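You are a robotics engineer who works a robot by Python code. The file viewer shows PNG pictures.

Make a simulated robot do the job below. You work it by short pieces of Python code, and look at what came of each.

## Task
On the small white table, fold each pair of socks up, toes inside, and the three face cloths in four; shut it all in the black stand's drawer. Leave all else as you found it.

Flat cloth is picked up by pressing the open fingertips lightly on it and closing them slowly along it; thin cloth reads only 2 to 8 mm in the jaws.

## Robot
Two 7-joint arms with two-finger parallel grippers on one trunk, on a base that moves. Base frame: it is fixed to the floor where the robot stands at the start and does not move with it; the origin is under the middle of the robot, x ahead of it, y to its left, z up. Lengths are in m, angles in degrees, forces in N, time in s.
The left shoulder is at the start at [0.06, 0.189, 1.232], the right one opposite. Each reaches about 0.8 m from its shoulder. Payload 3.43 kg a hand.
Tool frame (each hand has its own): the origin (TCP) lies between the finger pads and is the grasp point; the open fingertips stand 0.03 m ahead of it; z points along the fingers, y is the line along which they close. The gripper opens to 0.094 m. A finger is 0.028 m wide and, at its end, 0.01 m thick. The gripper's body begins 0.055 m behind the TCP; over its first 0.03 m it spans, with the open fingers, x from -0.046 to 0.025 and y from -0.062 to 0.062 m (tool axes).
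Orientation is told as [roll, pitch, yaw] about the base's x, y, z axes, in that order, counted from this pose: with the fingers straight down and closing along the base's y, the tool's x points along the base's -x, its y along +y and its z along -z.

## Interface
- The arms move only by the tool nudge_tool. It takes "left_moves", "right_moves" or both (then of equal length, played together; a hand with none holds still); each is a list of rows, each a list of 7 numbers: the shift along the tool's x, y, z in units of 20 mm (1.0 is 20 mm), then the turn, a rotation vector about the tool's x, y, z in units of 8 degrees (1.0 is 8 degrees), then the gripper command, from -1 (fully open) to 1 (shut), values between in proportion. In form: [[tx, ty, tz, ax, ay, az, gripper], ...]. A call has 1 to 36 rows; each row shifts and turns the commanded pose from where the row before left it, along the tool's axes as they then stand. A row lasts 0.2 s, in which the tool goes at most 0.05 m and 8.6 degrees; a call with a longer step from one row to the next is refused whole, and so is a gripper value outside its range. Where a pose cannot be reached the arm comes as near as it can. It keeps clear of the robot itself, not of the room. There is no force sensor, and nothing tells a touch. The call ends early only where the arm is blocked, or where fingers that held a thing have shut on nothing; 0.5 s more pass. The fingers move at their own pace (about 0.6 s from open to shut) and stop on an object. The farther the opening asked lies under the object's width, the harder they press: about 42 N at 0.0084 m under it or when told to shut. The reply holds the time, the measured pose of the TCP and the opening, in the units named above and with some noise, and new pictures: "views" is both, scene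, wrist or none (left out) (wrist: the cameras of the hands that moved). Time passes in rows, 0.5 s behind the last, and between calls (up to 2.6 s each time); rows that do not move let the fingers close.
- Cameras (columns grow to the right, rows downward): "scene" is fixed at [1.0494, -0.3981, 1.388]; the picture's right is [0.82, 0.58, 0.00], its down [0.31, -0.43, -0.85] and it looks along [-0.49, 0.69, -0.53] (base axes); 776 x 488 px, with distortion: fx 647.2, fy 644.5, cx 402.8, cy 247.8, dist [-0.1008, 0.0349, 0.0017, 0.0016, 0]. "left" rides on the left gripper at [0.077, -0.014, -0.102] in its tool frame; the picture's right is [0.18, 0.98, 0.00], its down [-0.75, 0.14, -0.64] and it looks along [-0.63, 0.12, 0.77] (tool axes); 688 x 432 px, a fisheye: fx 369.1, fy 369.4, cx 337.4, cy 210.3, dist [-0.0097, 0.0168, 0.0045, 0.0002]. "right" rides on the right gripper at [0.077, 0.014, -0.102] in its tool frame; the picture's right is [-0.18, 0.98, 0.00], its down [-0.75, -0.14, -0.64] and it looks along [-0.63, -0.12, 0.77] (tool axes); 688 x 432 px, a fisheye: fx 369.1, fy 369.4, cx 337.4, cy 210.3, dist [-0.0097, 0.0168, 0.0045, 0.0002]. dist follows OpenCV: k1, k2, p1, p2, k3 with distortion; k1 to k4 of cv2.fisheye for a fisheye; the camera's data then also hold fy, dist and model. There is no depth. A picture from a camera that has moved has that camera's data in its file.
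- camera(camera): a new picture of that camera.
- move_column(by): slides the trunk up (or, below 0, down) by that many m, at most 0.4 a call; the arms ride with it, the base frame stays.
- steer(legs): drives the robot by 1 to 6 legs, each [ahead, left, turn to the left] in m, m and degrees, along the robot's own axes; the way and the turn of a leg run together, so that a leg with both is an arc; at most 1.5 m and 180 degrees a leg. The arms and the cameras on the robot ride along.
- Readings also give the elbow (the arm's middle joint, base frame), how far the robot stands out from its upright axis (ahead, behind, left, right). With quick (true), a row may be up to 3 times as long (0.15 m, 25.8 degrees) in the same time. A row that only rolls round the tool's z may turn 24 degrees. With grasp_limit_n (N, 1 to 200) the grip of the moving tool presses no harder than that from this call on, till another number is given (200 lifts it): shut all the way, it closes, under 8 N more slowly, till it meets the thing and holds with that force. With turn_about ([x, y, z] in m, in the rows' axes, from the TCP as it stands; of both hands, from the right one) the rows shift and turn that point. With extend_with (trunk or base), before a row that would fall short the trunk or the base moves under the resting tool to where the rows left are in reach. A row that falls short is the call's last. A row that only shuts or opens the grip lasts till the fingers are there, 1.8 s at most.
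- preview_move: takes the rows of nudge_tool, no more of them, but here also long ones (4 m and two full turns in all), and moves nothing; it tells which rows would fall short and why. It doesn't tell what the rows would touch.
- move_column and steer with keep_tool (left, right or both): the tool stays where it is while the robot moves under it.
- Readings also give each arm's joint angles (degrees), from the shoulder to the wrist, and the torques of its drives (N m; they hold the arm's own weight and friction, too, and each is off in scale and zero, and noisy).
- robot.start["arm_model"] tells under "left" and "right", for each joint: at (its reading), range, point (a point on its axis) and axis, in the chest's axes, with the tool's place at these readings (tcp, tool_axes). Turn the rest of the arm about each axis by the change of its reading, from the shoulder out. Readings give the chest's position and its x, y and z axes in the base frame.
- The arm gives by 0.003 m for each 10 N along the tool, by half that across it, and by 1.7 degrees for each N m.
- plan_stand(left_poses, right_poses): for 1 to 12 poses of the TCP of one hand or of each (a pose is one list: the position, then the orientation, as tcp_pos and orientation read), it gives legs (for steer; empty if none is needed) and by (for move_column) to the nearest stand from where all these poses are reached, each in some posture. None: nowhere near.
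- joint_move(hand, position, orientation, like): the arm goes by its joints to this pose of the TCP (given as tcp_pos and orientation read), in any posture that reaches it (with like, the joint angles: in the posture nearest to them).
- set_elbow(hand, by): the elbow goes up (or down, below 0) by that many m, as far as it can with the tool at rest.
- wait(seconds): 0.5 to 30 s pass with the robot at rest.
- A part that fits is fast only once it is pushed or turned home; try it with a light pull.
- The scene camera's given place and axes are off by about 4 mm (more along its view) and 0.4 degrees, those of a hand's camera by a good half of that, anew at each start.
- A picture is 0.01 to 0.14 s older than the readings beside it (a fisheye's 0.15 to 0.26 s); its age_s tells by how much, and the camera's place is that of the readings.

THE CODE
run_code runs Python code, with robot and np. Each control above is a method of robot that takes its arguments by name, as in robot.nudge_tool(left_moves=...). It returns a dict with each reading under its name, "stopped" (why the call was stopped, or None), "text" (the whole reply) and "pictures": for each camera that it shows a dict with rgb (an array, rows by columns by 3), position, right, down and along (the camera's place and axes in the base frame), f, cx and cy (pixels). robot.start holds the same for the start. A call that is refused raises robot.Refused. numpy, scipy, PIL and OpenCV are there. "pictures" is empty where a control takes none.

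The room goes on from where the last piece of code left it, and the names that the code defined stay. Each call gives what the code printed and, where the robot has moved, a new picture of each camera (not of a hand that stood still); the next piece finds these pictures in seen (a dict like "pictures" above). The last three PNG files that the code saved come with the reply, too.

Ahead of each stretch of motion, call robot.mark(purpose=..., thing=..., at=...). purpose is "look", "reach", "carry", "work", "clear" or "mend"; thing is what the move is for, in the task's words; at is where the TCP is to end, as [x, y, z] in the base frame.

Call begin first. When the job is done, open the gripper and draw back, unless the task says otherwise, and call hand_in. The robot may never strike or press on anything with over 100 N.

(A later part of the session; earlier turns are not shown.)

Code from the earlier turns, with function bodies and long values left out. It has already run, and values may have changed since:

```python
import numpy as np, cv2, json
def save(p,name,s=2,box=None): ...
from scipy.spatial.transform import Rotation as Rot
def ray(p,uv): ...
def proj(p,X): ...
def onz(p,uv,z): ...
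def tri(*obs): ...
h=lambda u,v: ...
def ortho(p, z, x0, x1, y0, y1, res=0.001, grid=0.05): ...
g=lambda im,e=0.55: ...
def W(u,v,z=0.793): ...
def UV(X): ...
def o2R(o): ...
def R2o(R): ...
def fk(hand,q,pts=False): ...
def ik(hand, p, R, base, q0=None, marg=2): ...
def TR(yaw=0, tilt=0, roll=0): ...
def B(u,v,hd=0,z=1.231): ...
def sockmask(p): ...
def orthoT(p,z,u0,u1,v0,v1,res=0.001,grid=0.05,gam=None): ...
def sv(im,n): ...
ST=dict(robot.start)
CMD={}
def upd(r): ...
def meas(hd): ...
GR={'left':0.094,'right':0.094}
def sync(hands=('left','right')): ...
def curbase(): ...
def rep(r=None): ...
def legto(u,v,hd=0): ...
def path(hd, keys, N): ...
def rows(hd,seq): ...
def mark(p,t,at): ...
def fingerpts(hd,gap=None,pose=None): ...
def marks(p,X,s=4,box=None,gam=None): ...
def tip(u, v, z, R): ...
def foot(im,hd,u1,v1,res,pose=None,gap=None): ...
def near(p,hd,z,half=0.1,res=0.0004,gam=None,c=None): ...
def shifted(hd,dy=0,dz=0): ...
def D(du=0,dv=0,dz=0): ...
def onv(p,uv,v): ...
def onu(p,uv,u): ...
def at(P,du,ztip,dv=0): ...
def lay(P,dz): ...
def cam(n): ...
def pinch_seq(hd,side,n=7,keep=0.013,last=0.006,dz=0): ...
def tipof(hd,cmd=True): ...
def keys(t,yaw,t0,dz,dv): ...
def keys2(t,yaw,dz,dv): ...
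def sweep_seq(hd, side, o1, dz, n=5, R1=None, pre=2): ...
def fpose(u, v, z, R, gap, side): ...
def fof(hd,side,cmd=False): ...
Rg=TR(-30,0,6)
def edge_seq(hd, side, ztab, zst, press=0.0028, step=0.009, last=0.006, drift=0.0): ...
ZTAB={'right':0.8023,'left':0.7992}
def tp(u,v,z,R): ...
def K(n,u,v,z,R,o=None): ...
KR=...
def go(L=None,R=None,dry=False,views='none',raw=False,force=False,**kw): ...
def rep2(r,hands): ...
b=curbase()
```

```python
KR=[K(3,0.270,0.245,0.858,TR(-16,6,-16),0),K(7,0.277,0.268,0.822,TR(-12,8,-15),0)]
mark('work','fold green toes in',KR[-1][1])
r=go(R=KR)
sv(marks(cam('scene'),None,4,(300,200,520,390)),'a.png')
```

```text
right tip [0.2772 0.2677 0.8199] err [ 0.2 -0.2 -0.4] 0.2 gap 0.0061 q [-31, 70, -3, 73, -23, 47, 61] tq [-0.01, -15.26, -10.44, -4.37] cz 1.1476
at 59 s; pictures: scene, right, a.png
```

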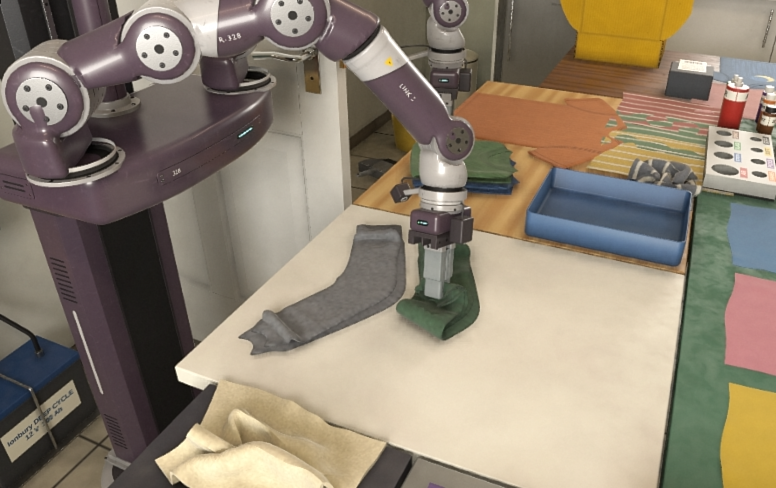

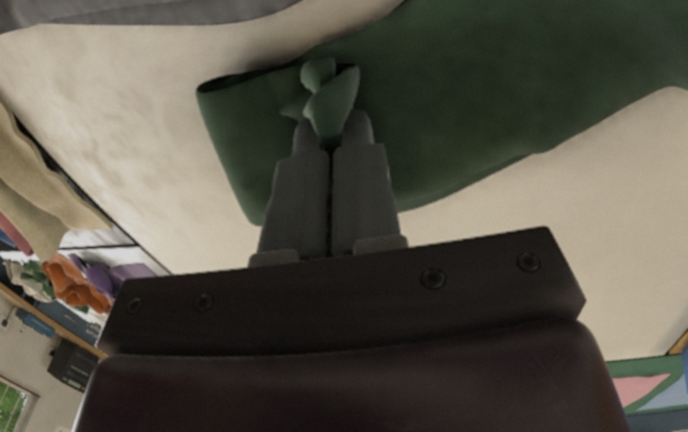

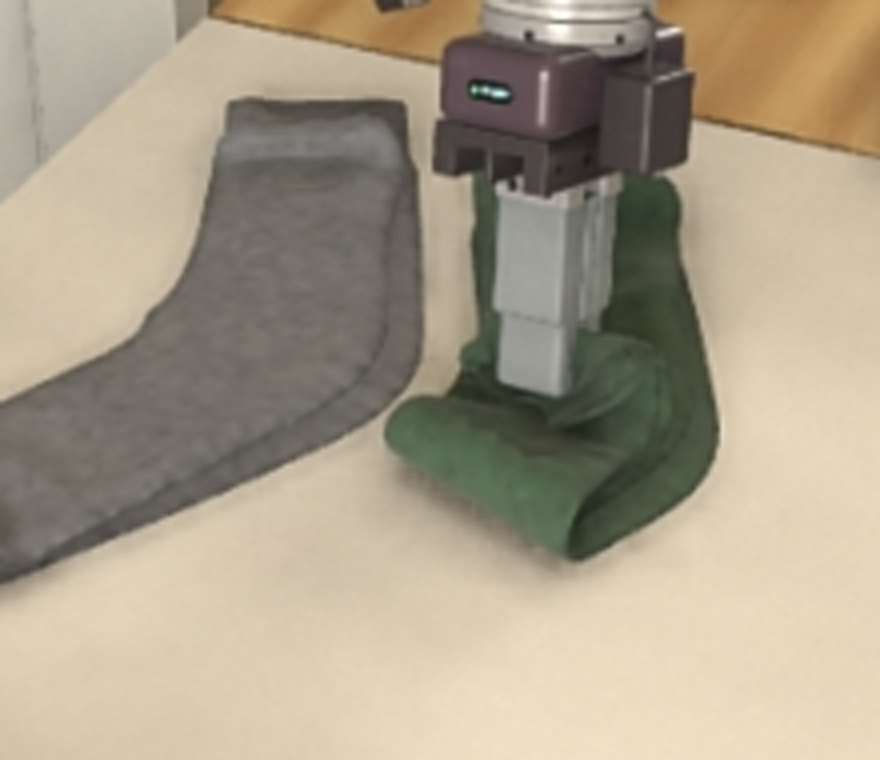

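```python
Rc=CMD['right'][1]
Rg=TR(-30,0,3.5)
mark('clear','green socks',W(0.27,0.29,0.90))
go(R=[K(2,0.280,0.282,0.822,Rc,0.036),K(4,0.282,0.296,0.832,TR(-12,8,-12),0.04),K(6,0.275,0.292,0.868,TR(-14,6,-8),0.05)])
mark('reach','toes of the grey pair',fpose(0.108,0.143,0.804,Rg,0.082,1))
r=go(R=[K(4,0.18,0.205,0.885,TR(-22,3,-3),0.075),(9,fpose(0.108,0.143,0.83,Rg,0.082,1),Rg,0.082)])
sv(near(cam('right'),'right',0.806),'a.png')
sv(orthoT(cam('scene'),0.802,-0.03,0.38,0,0.52,res=0.0006),'b.png')
```

```text
right tip [0.2746 0.2912 0.8664] err [-0.5 -0.8 -0.3] 0.4 gap 0.0502 q [-30, 63, -4, 78, -14, 45, 55] tq [-0.17, -14.91, -10.46, -4.93] cz 1.1475
right tip [0.0878 0.1062 0.8265] err [ 0.3 -1.3 -1. ] 0.2 gap 0.0821 q [-5, 14, 54, 106, 38, 5, -3] tq [-0.97, -7.92, -7.75, -1.71] cz 1.1453
at 63 s; pictures: scene, right, a.png, b.png
```

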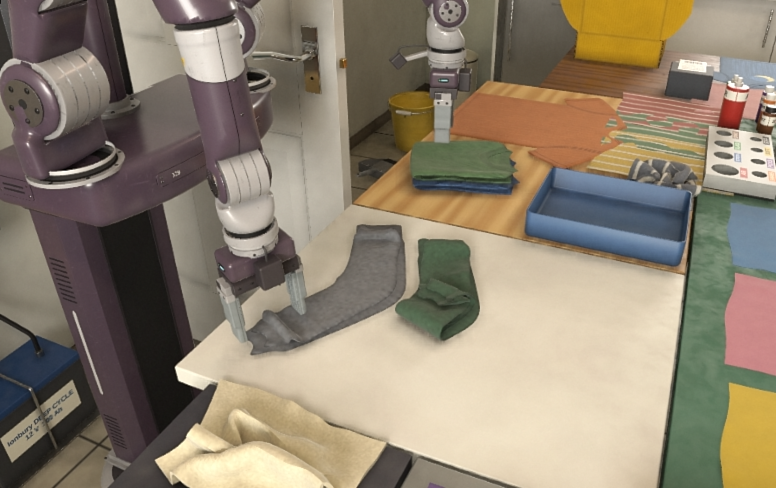

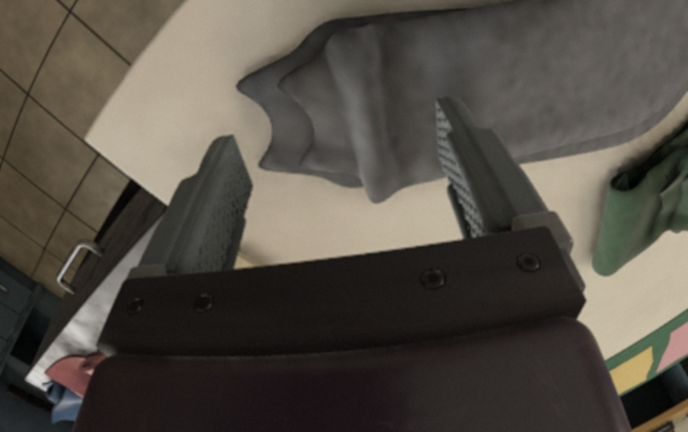

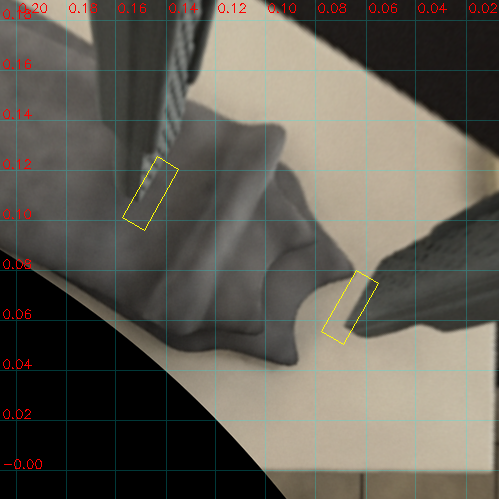

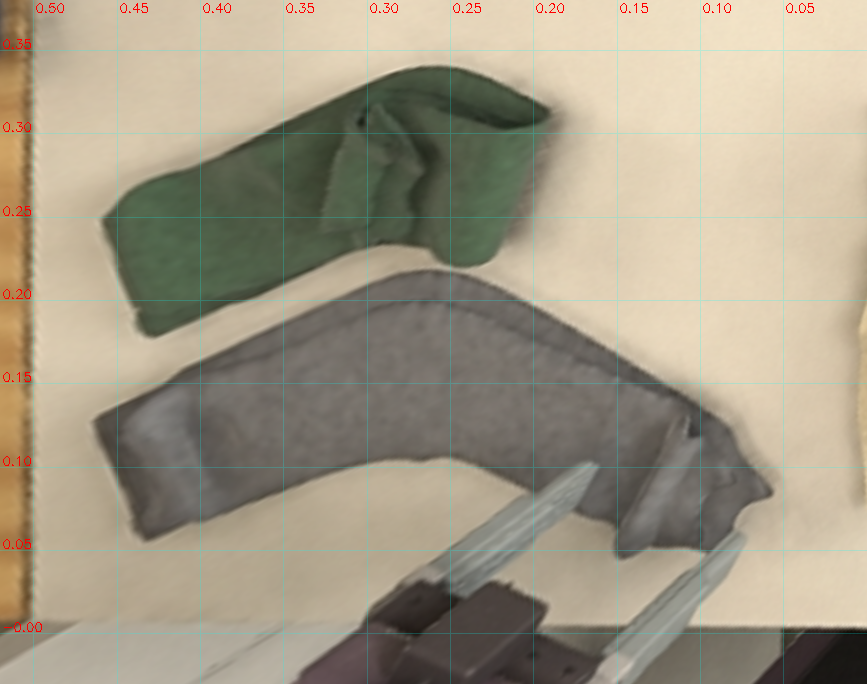

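```python
def chain(hd,*parts):
    # parts: functions giving a sequence from the pose where the one before ends
    c0,g0=CMD[hd],GR[hd]; seq=[]
    for f in parts:
        s=f() if callable(f) else path(hd,f,f[-1][0])
        seq+=s; CMD[hd]=(s[-1][0],s[-1][1]); GR[hd]=s[-1][2]
    CMD[hd],GR[hd]=c0,g0
    return seq
sq=chain('right',[(2,fpose(0.107,0.143,0.811,Rg,0.082,1),Rg,None),(4,fpose(0.107,0.143,0.8042,Rg,0.082,1),Rg,None),(5,None,None,None)],lambda:edge_seq('right',1,0.8015,0.805))
mark('work','toes of the grey pair',sq[-1][0])
r=go(R=sq,raw=True)
```

```text
right tip [0.1049 0.1394 0.8046] err [-0.6 -1.1  2.5] 0.2 gap 0.0067 q [-11, 22, 52, 101, 41, 4, 0] tq [-0.79, -6.48, -4.98, -1.69] cz 1.1454
at 67 s; pictures: scene, right
```

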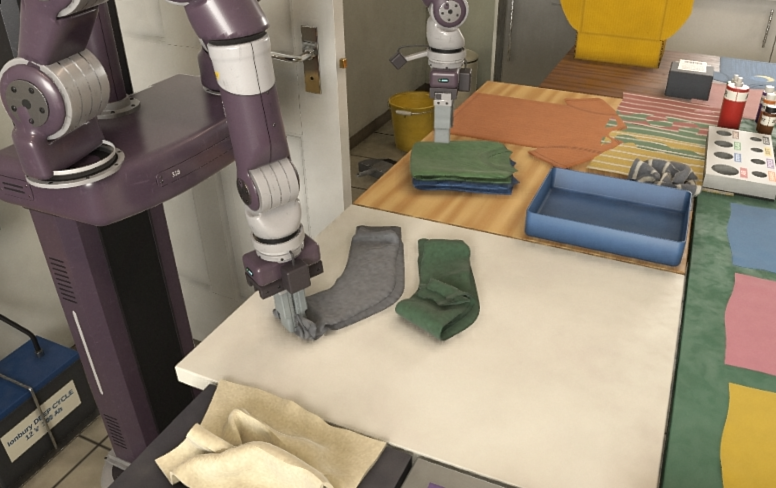

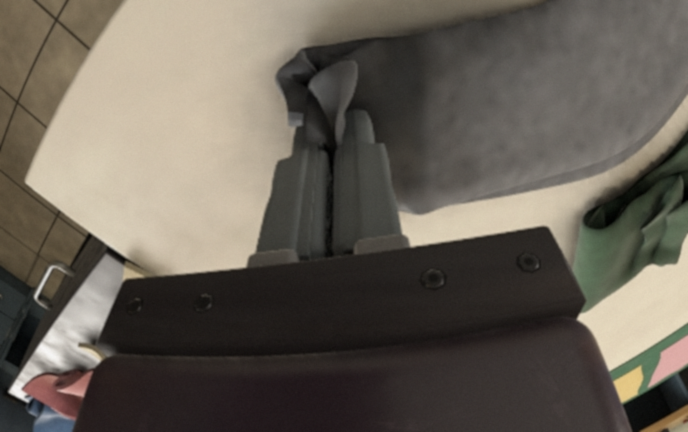

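```python
KR=[K(3,0.111,0.155,0.842,TR(-28,0,-2),0),K(6,0.127,0.198,0.871,TR(-22,2,-11),0),K(9,0.145,0.245,0.858,TR(-16,4,-18),0),K(13,0.152,0.268,0.822,TR(-12,5,-21),0)]
mark('work','fold grey toes in',KR[-1][1])
r=go(R=KR)
sv(marks(cam('scene'),None,4,(260,200,500,390)),'a.png')
```

```text
right tip [0.1513 0.2678 0.8197] err [-0.7 -0.3 -1.2] 0.2 gap 0.0063 q [-40, 49, 21, 83, -24, 43, 74] tq [-0.42, -13.75, -8.69, -2.96] cz 1.1456
at 70 s; pictures: scene, right, a.png
```

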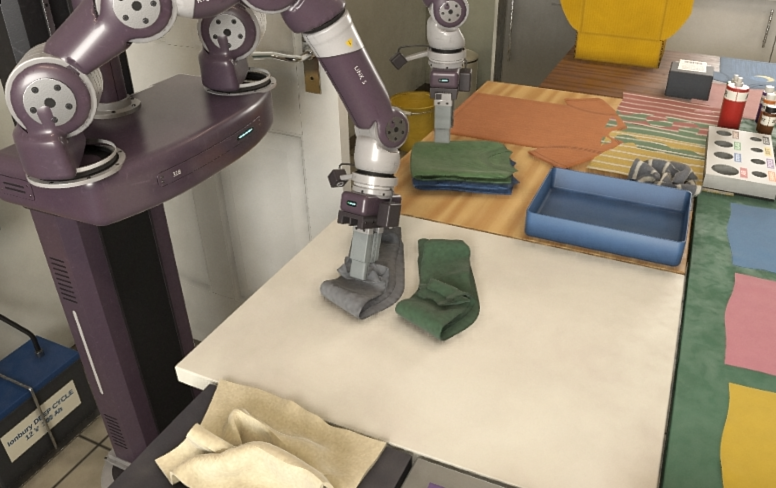

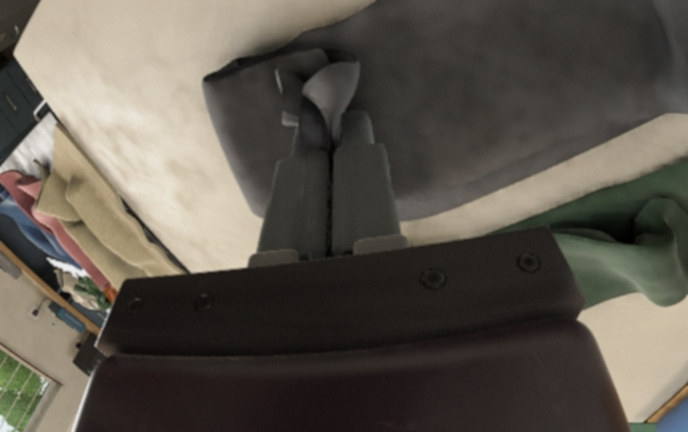

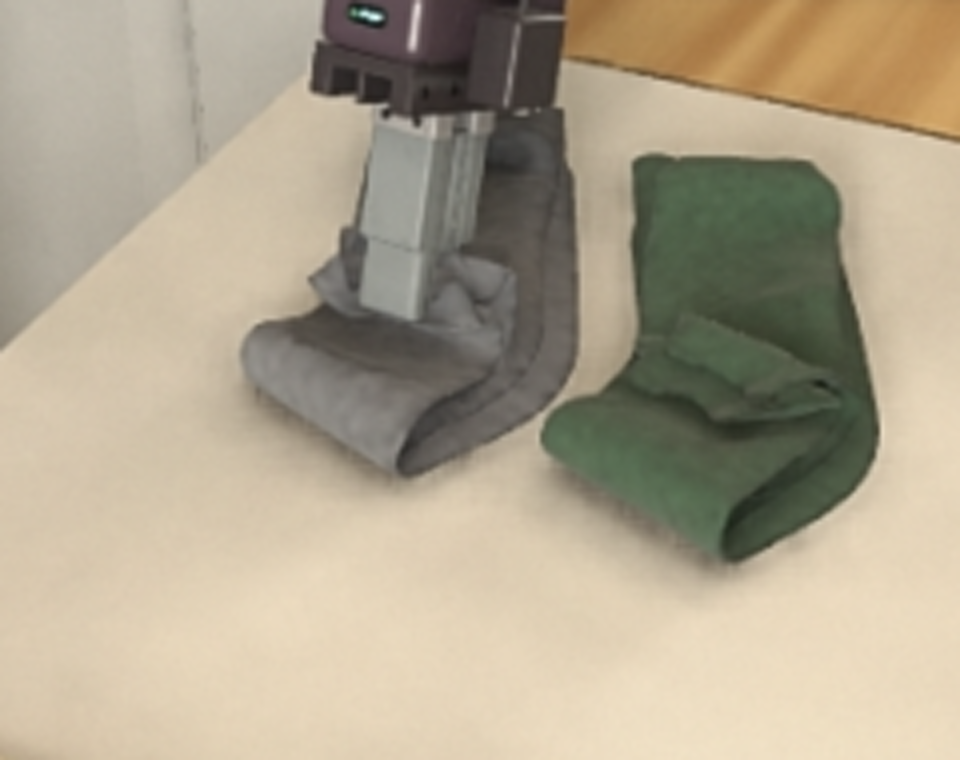

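```python
Rc=CMD['right'][1]
mark('clear','grey socks',W(0.15,0.29,0.90))
go(R=[K(2,0.155,0.282,0.822,Rc,0.036),K(4,0.157,0.297,0.833,TR(-12,5,-18),0.04),K(6,0.150,0.295,0.872,TR(-12,5,-12),0.05)])
RgL=TR(22,0,-3.5)
Rw=TR(-15,10,0)
mark('reach','cuffs of the green pair',fpose(0.237,0.40,0.803,RgL,0.06,-1))
r=go(R=[(5,W(0.11,0.17,0.97),TR(-13,6,-5),0.06),(16,W(0.01,-0.17,1.06),Rw,0.06)],
     L=[(4,None,None,None),(10,W(0.20,0.50,0.92),TR(20,0,-2),0.06),(16,fpose(0.237,0.40,0.835,RgL,0.06,-1),RgL,0.06)])
sv(near(cam('left'),'left',0.803),'a.png')
P2R=cam('right')
save(g(P2R['rgb'],0.7)[::-1,::-1],'b.png',2)
```

```text
right tip [0.1494 0.2939 0.8701] err [-0.7 -0.9 -0.8] 0.4 gap 0.0504 q [-41, 39, 21, 90, -19, 38, 69] tq [-0.67, -12.51, -9.54, -3.79] cz 1.1456
left tip [0.2263 0.4281 0.8337] err [0.6 0.3 0.5] 0.1 gap 0.0603 q [-1, 51, 3, 105, 10, 20, 14] tq [-0.75, -14.26, -4.45, -3.28] cz 1.1438
right tip [ 0.0169 -0.1732  1.0266] err [ 1.9 -1.9 -1.8] 0.3 gap 0.0586 q [56, 3, 11, 126, 13, 32, -52] tq [-0.9, -6.43, -7.55, -4.56] cz 1.1438
at 77 s; pictures: scene, right, left, a.png, b.png
```

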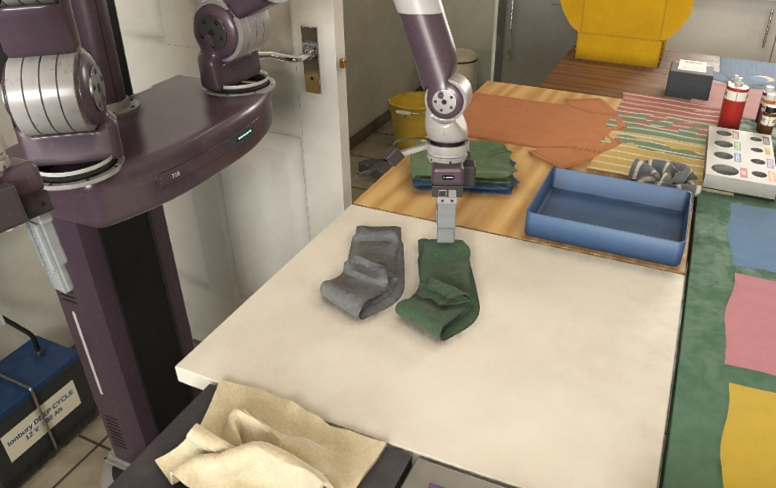

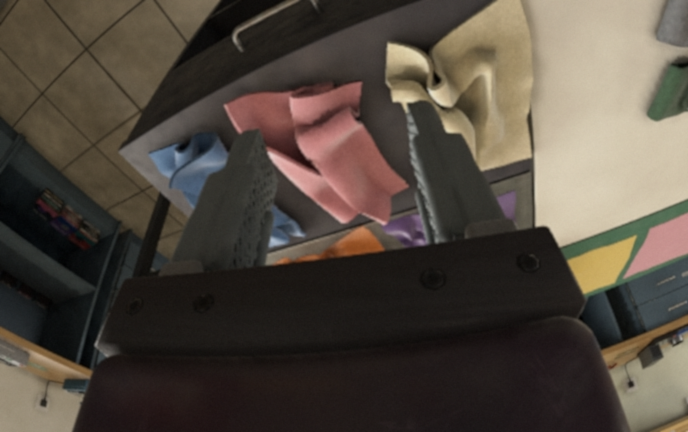

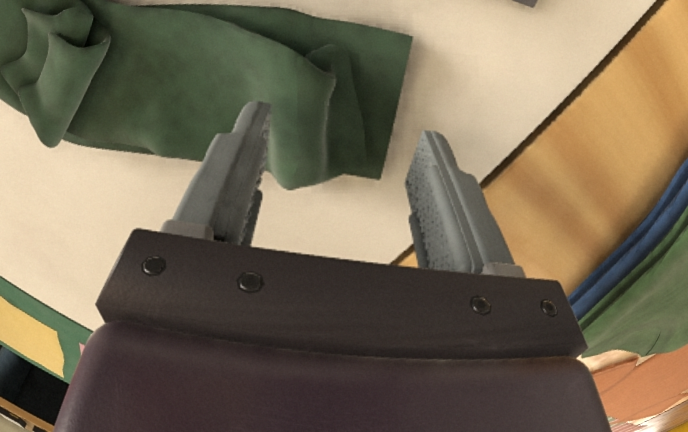

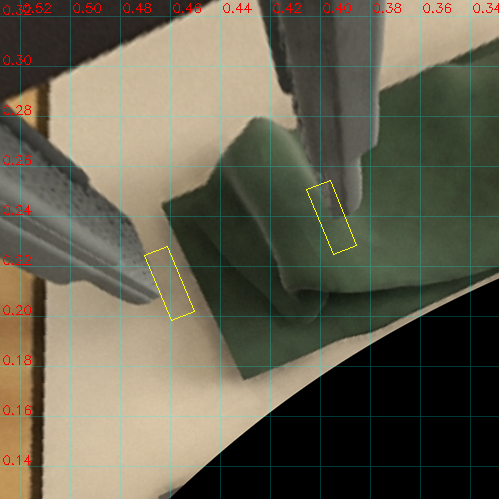

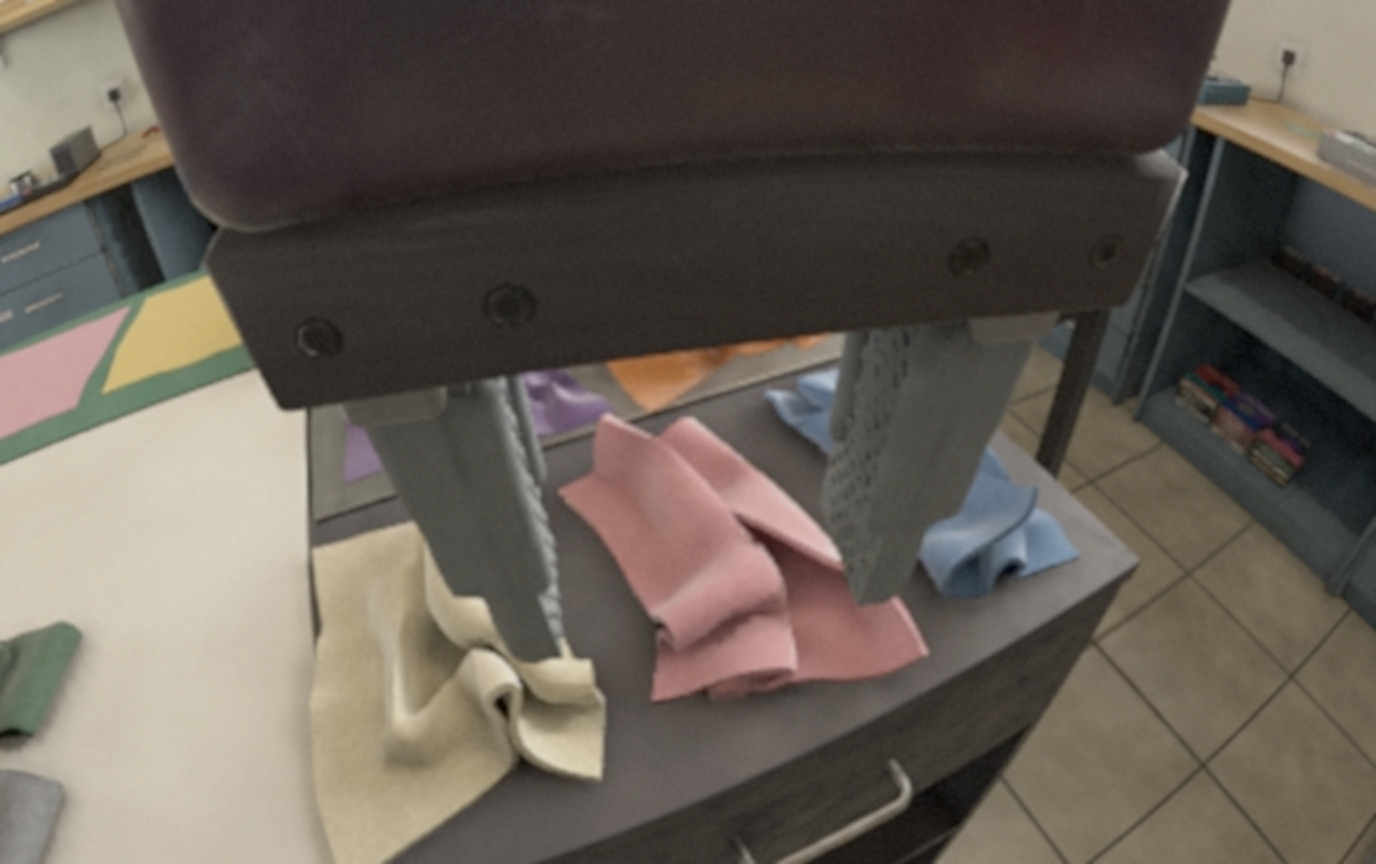

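```python
f=(0.241,0.396)
sq=chain('left',[(3,fpose(*f,0.809,RgL,0.062,-1),RgL,0.062),(5,fpose(*f,0.8008,RgL,0.062,-1),RgL,None),(6,None,None,None)],lambda:edge_seq('left',-1,ZTAB['left'],0.8028))
mark('work','cuffs of the green pair',sq[-1][0])
r=go(L=sq,raw=True)
```

```text
STOPPED stopped in row 13 (left hand): the held thing left the tool; the commanded pose is now the measured one
left tip [0.2396 0.4    0.8031] err [-0.3  1.2  3.2] 0.2 gap 0.012 q [-5, 58, 3, 99, 10, 18, 18] tq [-0.98, -14.5, -4.37, -3.5] cz 1.1503
time_s: 80.9
left_tcp_pos: [0.5749, 0.3953, 0.833]
left_orientation: [-3.5, 0.0, 34.0]
left_finger_gap: 0.012
left_joint angles: [-4.9, 57.9, 3.3, 98.8, 9.9, 18.5, 17.6]
left_joint torques: [-0.98, -14.5, -4.37, -3.5, 0.06, -0.13, -0.17]
left_elbow: [0.4429, 0.391, 1.2809]
right_tcp_pos: [0.47, -0.2129, 1.0587]
right_orientation: [0.2, -10.0, -2.9]
right_finger_gap: 0.0586
right_joint angles: [56.4, 4.0, 11.4, 126.5, 13.2, 31.2, -52.4]
right_joint torques: [-0.78, -6.29, -7.23, -4.24, -0.01, -0.
Traceback (most recent call last):
  File "code33", line 5, in <module>
    r=go(L=sq,raw=True)
  File "code27", line 23, in go
    print(r['text'][:500]); sync(SQ.keys()); raise RuntimeError('ended short')
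                                             ^^^^^^^^^^^^^^^^^^^^^^^^^^^^^^^^^
RuntimeError: ended short
at 81 s; pictures: scene, left
```

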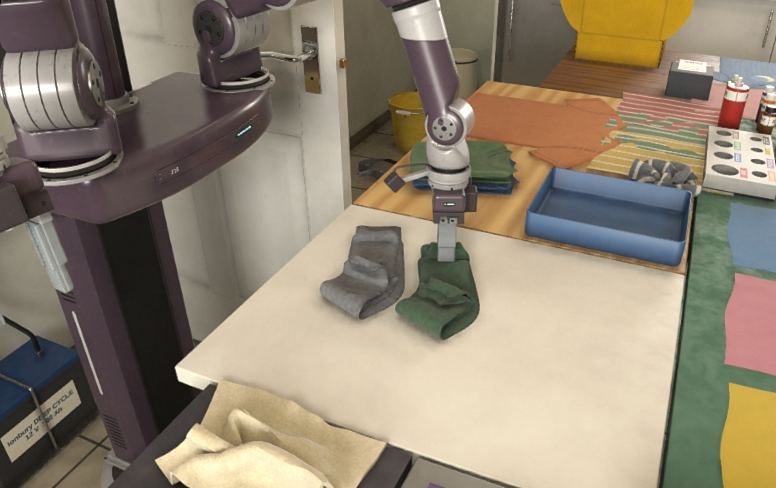

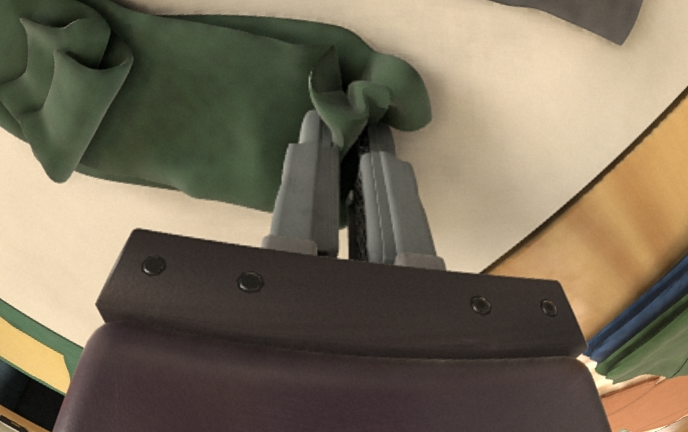

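```python
sv(marks(cam('left'),None,6,(250,20,460,240),0.6),'a.png')
sv(marks(cam('scene'),None,8,(400,215,500,300),0.7),'b.png')
```

```text
at 81 s; pictures: a.png, b.png
```

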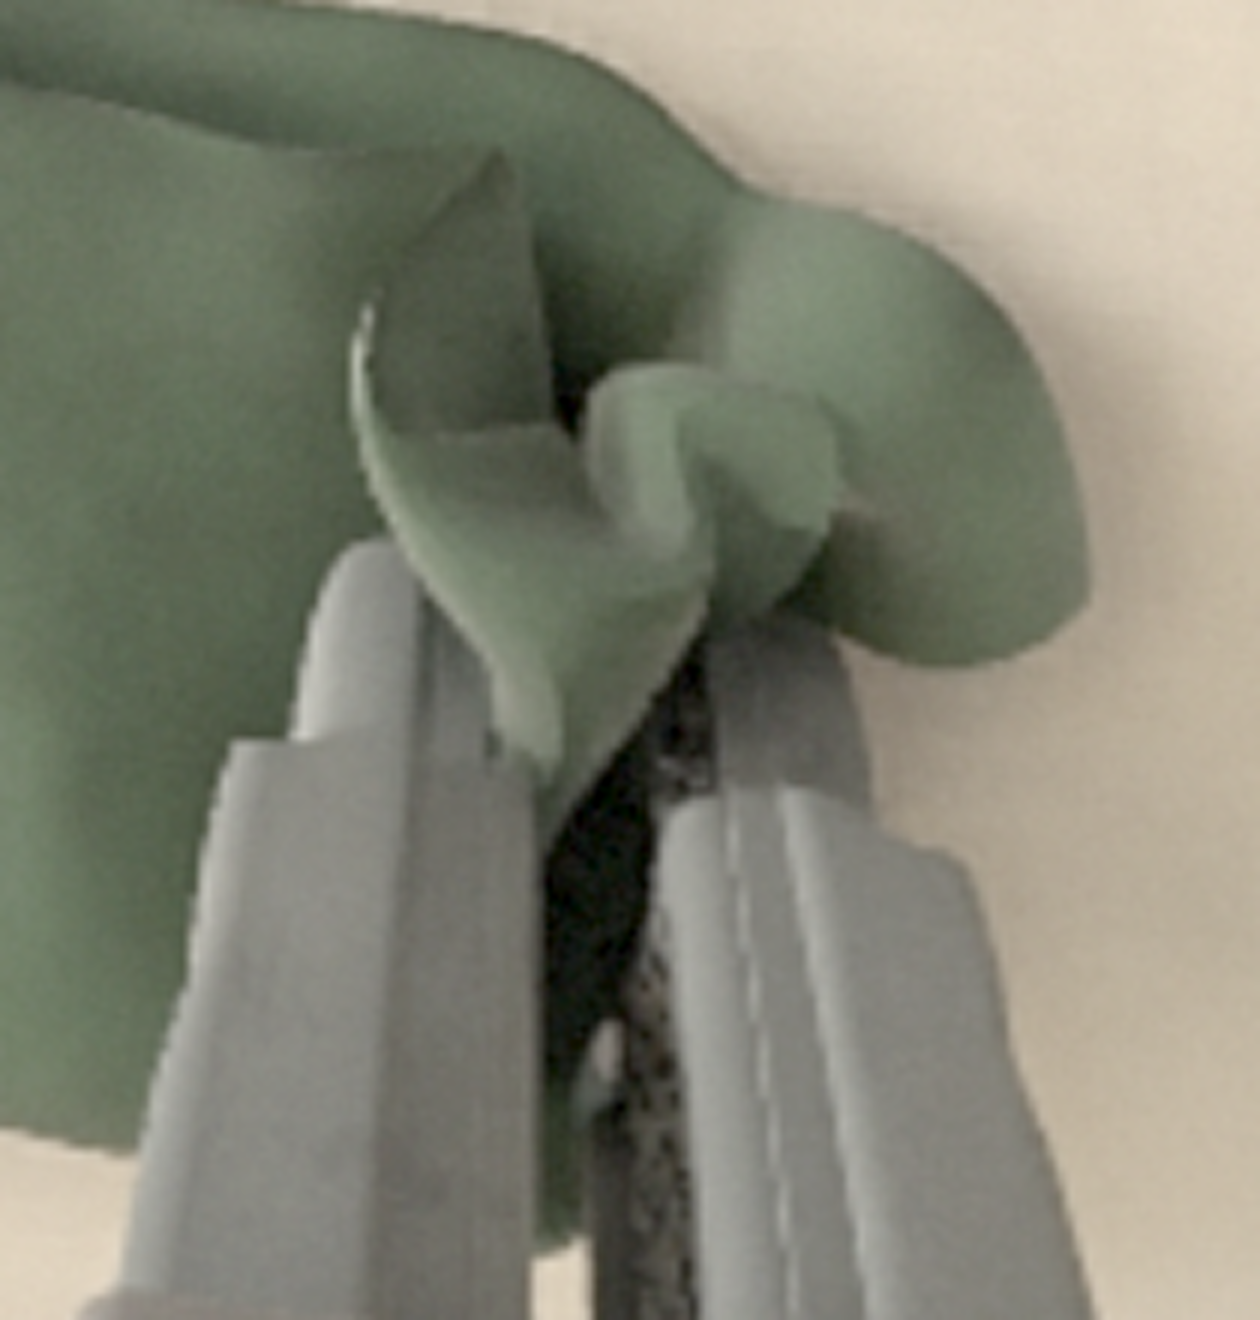

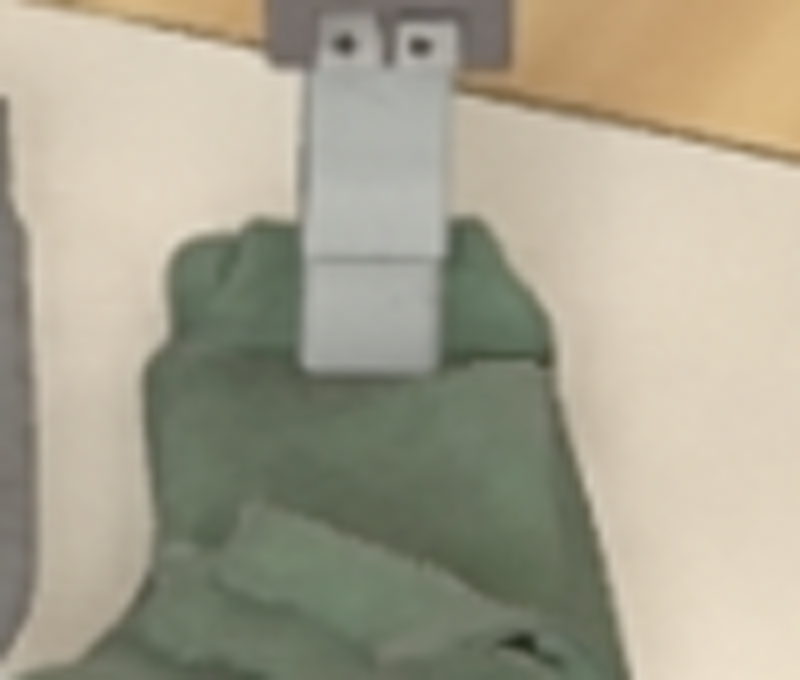

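```python
GR['left']=0.0
t=tipof('left')
KL=[(2,CMD['left'][0]+D(0.001,-0.002,0),None,0),K(5,0.246,0.384,0.845,TR(20,0,0),0),K(8,0.258,0.338,0.882,TR(14,3,7),0)]
mark('work','fold green cuffs over the toes',W(0.27,0.25,0.86))
r=go(L=KL)
sv(marks(cam('scene'),None,5,(340,180,520,360),0.8),'a.png')
```

```text
left tip [0.2574 0.3378 0.8804] err [-0.8 -0.2 -0.9] 0.3 gap 0.0073 q [-18, 53, -2, 94, -13, 36, 43] tq [-0.4, -15.28, -5.28, -4.94] cz 1.1504
at 83 s; pictures: scene, left, a.png
```

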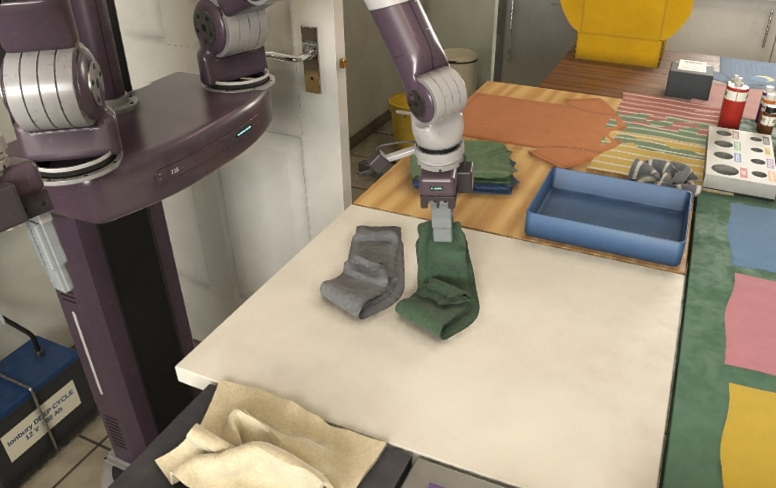

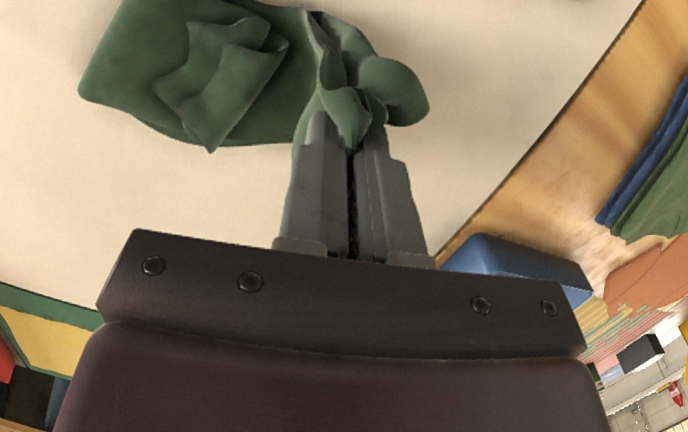

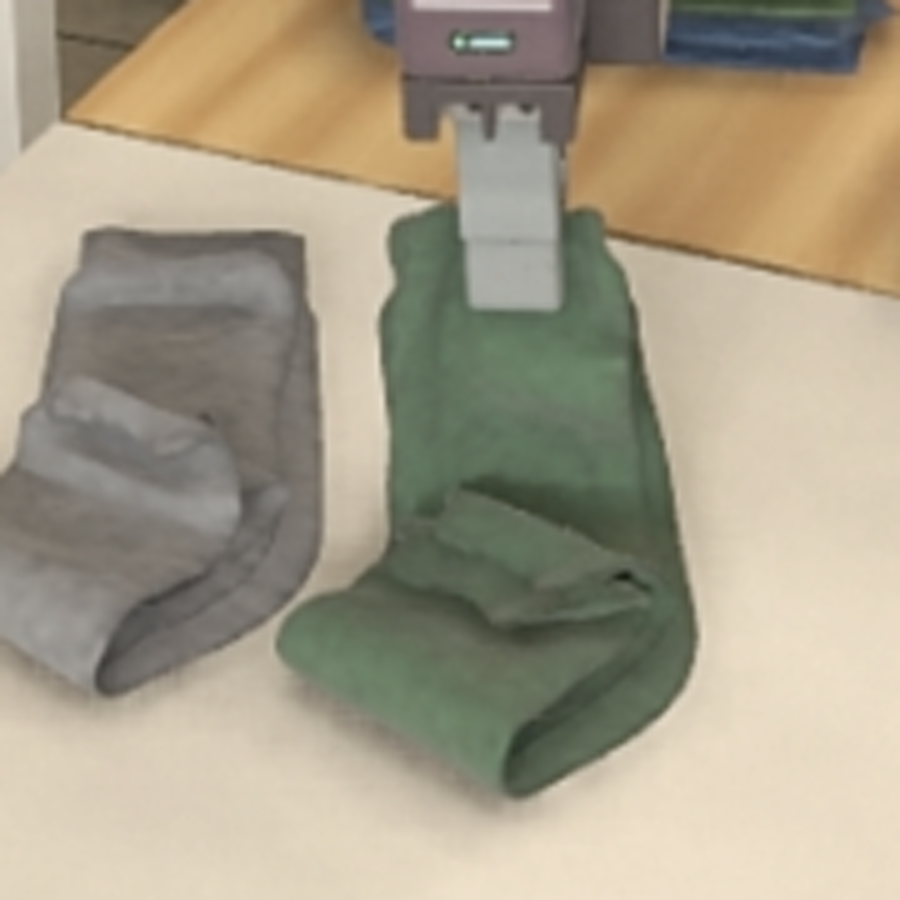

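```python
KL=[K(3,0.270,0.285,0.878,TR(8,6,11),0),K(6,0.276,0.250,0.853,TR(3,8,14),0),K(9,0.276,0.240,0.826,TR(0,9,14),0)]
r=go(L=KL)
sv(marks(cam('scene'),None,5,(340,200,520,360),0.8),'a.png')
```

```text
left tip [0.2757 0.2392 0.8235] err [-0.3 -0.8 -0.6] 0.1 gap 0.0071 q [-32, 67, -2, 78, -26, 40, 54] tq [-0.78, -16.73, -4.76, -4.39] cz 1.1506
at 86 s; pictures: scene, left, a.png
```

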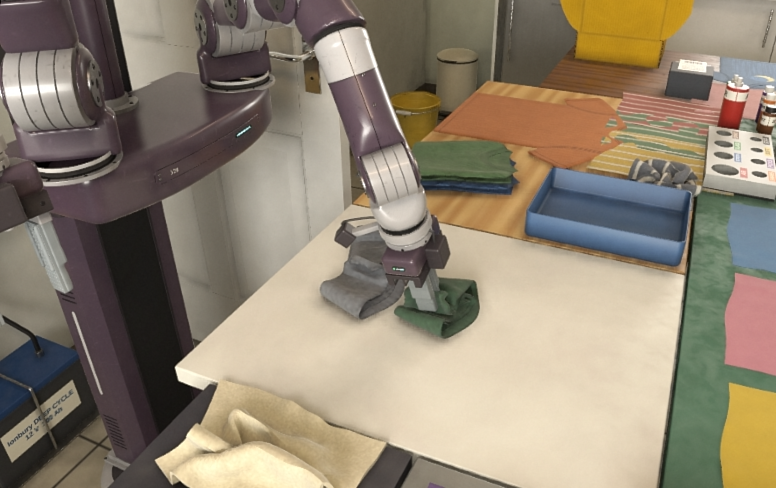

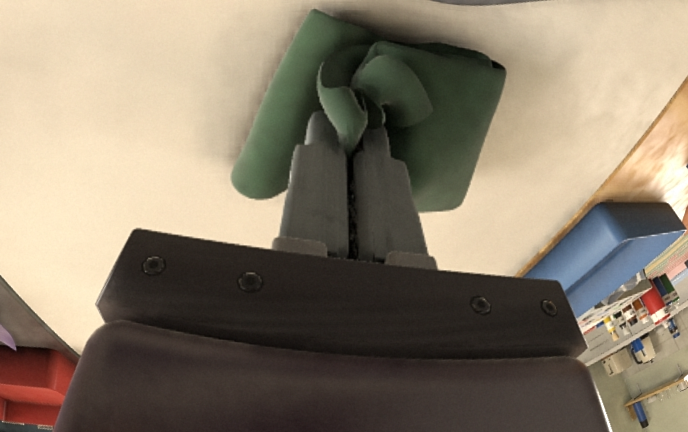

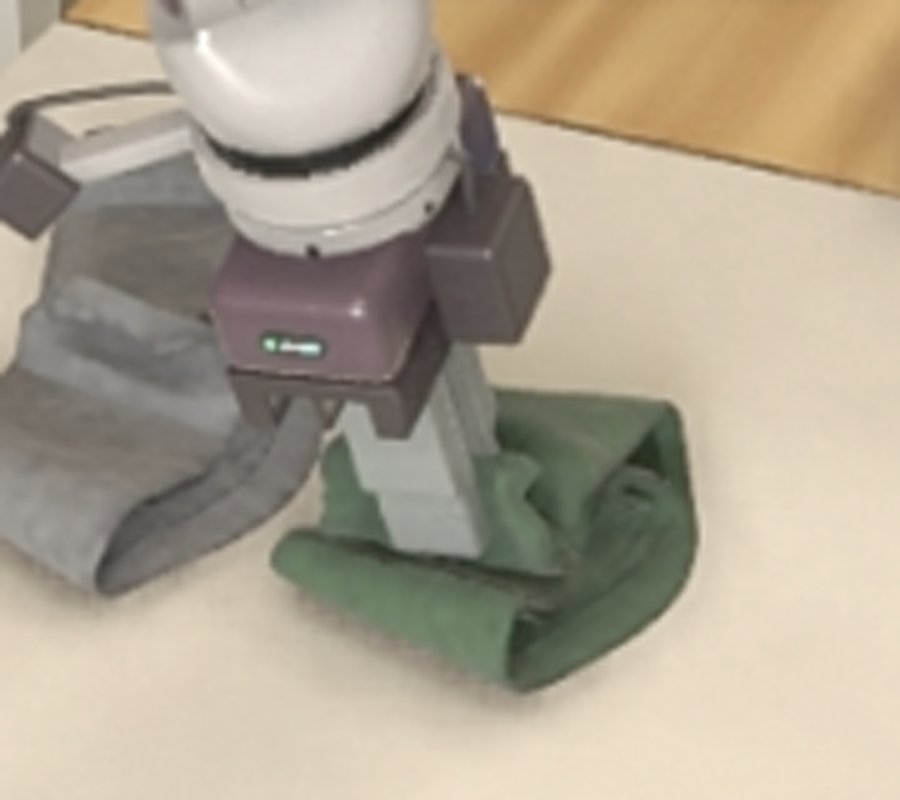

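```python
Rc=CMD['left'][1]
mark('clear','green socks',W(0.28,0.21,0.90))
go(L=[K(2,0.285,0.239,0.827,Rc,0.0),K(4,0.285,0.224,0.828,Rc,0.036),K(6,0.285,0.208,0.84,TR(0,9,12),0.04),K(8,0.28,0.21,0.88,TR(2,8,9),0.05)])
f=(0.112,0.394)
mark('reach','cuffs of the grey pair',fpose(*f,0.803,RgL,0.066,-1))
r=go(L=[K(5,0.19,0.32,0.90,TR(12,4,3),0.06),(10,fpose(*f,0.835,RgL,0.066,-1),RgL,0.066)])
sv(near(cam('left'),'left',0.803),'a.png')
sv(marks(cam('scene'),None,5,(300,200,520,360),0.8),'b.png')
```

```text
left tip [0.2798 0.2092 0.877 ] err [-0.3 -0.9 -1.3] 0.2 gap 0.05 q [-33, 62, -4, 77, -17, 44, 48] tq [-1.21, -16.82, -6.1, -5.67] cz 1.1506
left tip [0.1002 0.4238 0.8316] err [ 0.3 -0.6 -1.4] 0.3 gap 0.067 q [-2, 18, 48, 107, 37, 6, -12] tq [-0.87, -9.33, -3.81, -1.41] cz 1.1506
at 90 s; pictures: scene, left, a.png, b.png
```

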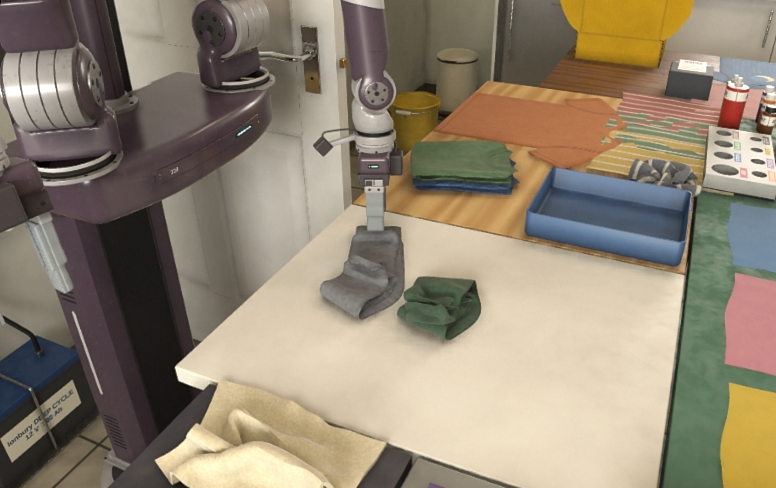

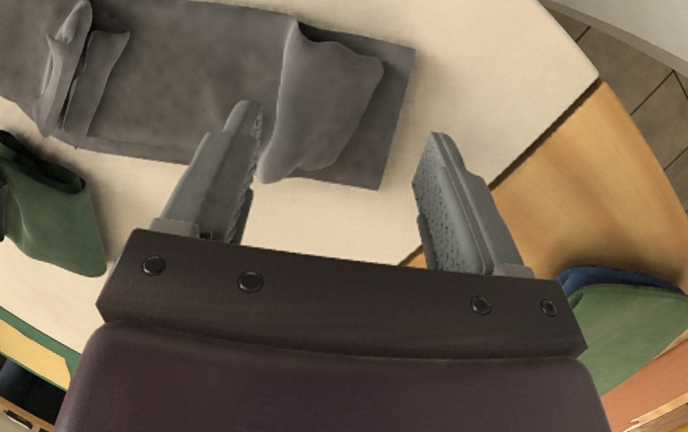

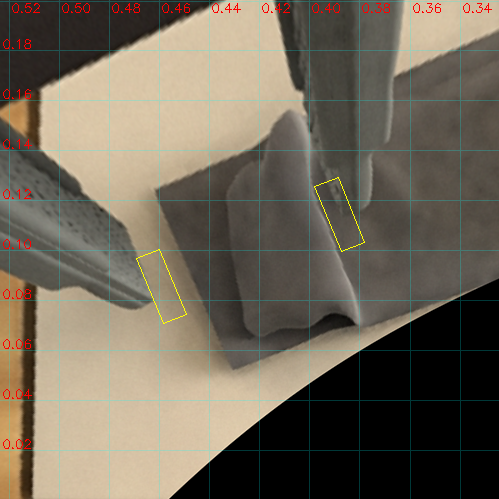

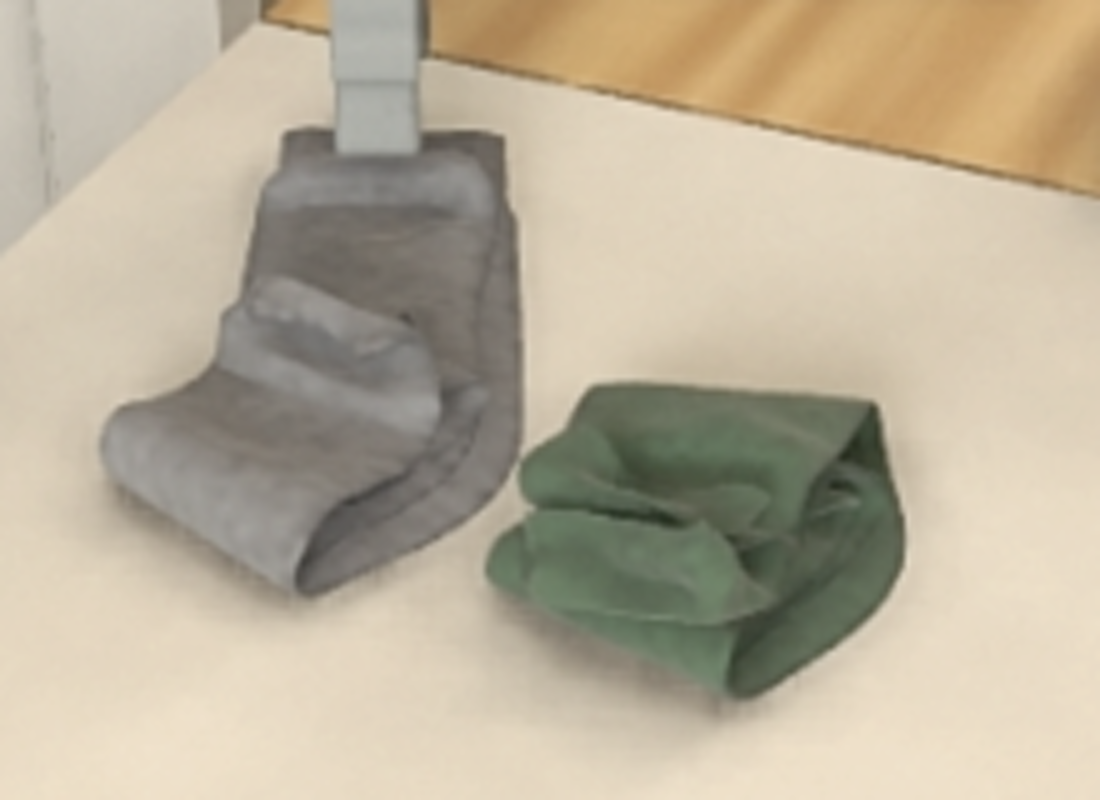

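```python
f=(0.110,0.390)
sq=chain('left',[(3,fpose(*f,0.809,RgL,0.068,-1),RgL,0.068),(5,fpose(*f,0.8008,RgL,0.068,-1),RgL,None),(6,None,None,None)],lambda:edge_seq('left',-1,ZTAB['left']-0.0005,0.8023))
mark('work','cuffs of the grey pair',sq[-1][0])
r=go(L=sq,raw=True)
```

```text
left tip [0.1091 0.3923 0.8022] err [ 0.  -0.4  2.9] 0.5 gap 0.0073 q [-8, 23, 53, 98, 41, 5, -11] tq [-1.23, -6.91, -2.47, -1.61] cz 1.1507
at 99 s; pictures: scene, left
```

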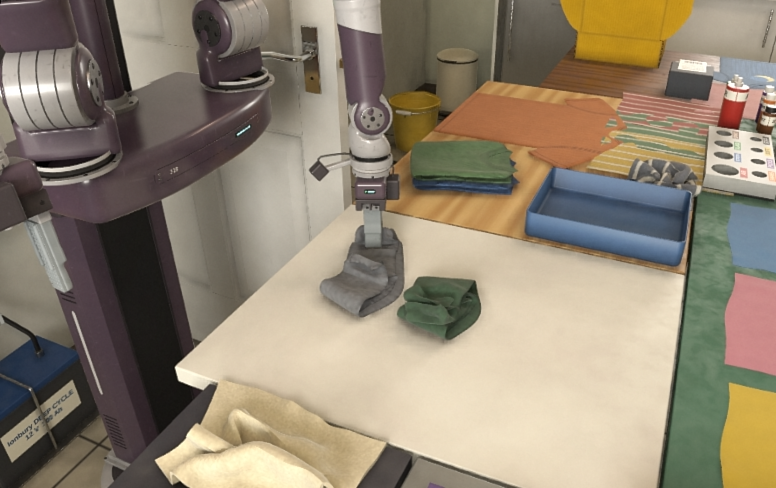

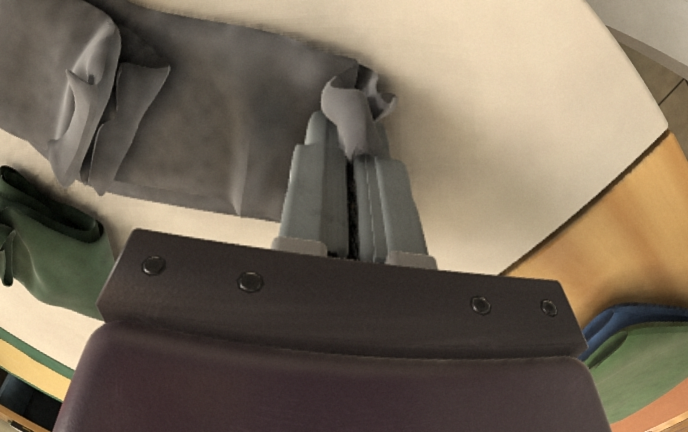

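```python
print(UV(onz(seen['left'],[(168,68),(98,190),(62,180),(110,20)],0.815)))
KL=[K(3,0.116,0.380,0.843,TR(20,0,0),0),K(6,0.130,0.334,0.880,TR(14,2,7),0),K(9,0.145,0.285,0.876,TR(8,3,13),0),K(12,0.153,0.252,0.853,TR(3,4,17),0),K(15,0.154,0.243,0.828,TR(0,5,19),0)]
mark('work','fold grey cuffs over the toes',KL[-1][1])
r=go(L=KL)
sv(marks(cam('scene'),None,5,(290,200,500,360),0.8),'a.png')
```

```text
[[0.1062 0.3185 0.815 ]
 [0.1848 0.3005 0.815 ]
 [0.1924 0.2774 0.815 ]
 [0.0994 0.2888 0.815 ]]
left tip [0.1544 0.2429 0.8262] err [ 0.5 -0.1 -0.8] 0.1 gap 0.0071 q [-42, 61, -6, 103, -31, 35, 70] tq [-0.62, -15.26, -4.43, -2.84] cz 1.1506
at 102 s; pictures: scene, left, a.png
```

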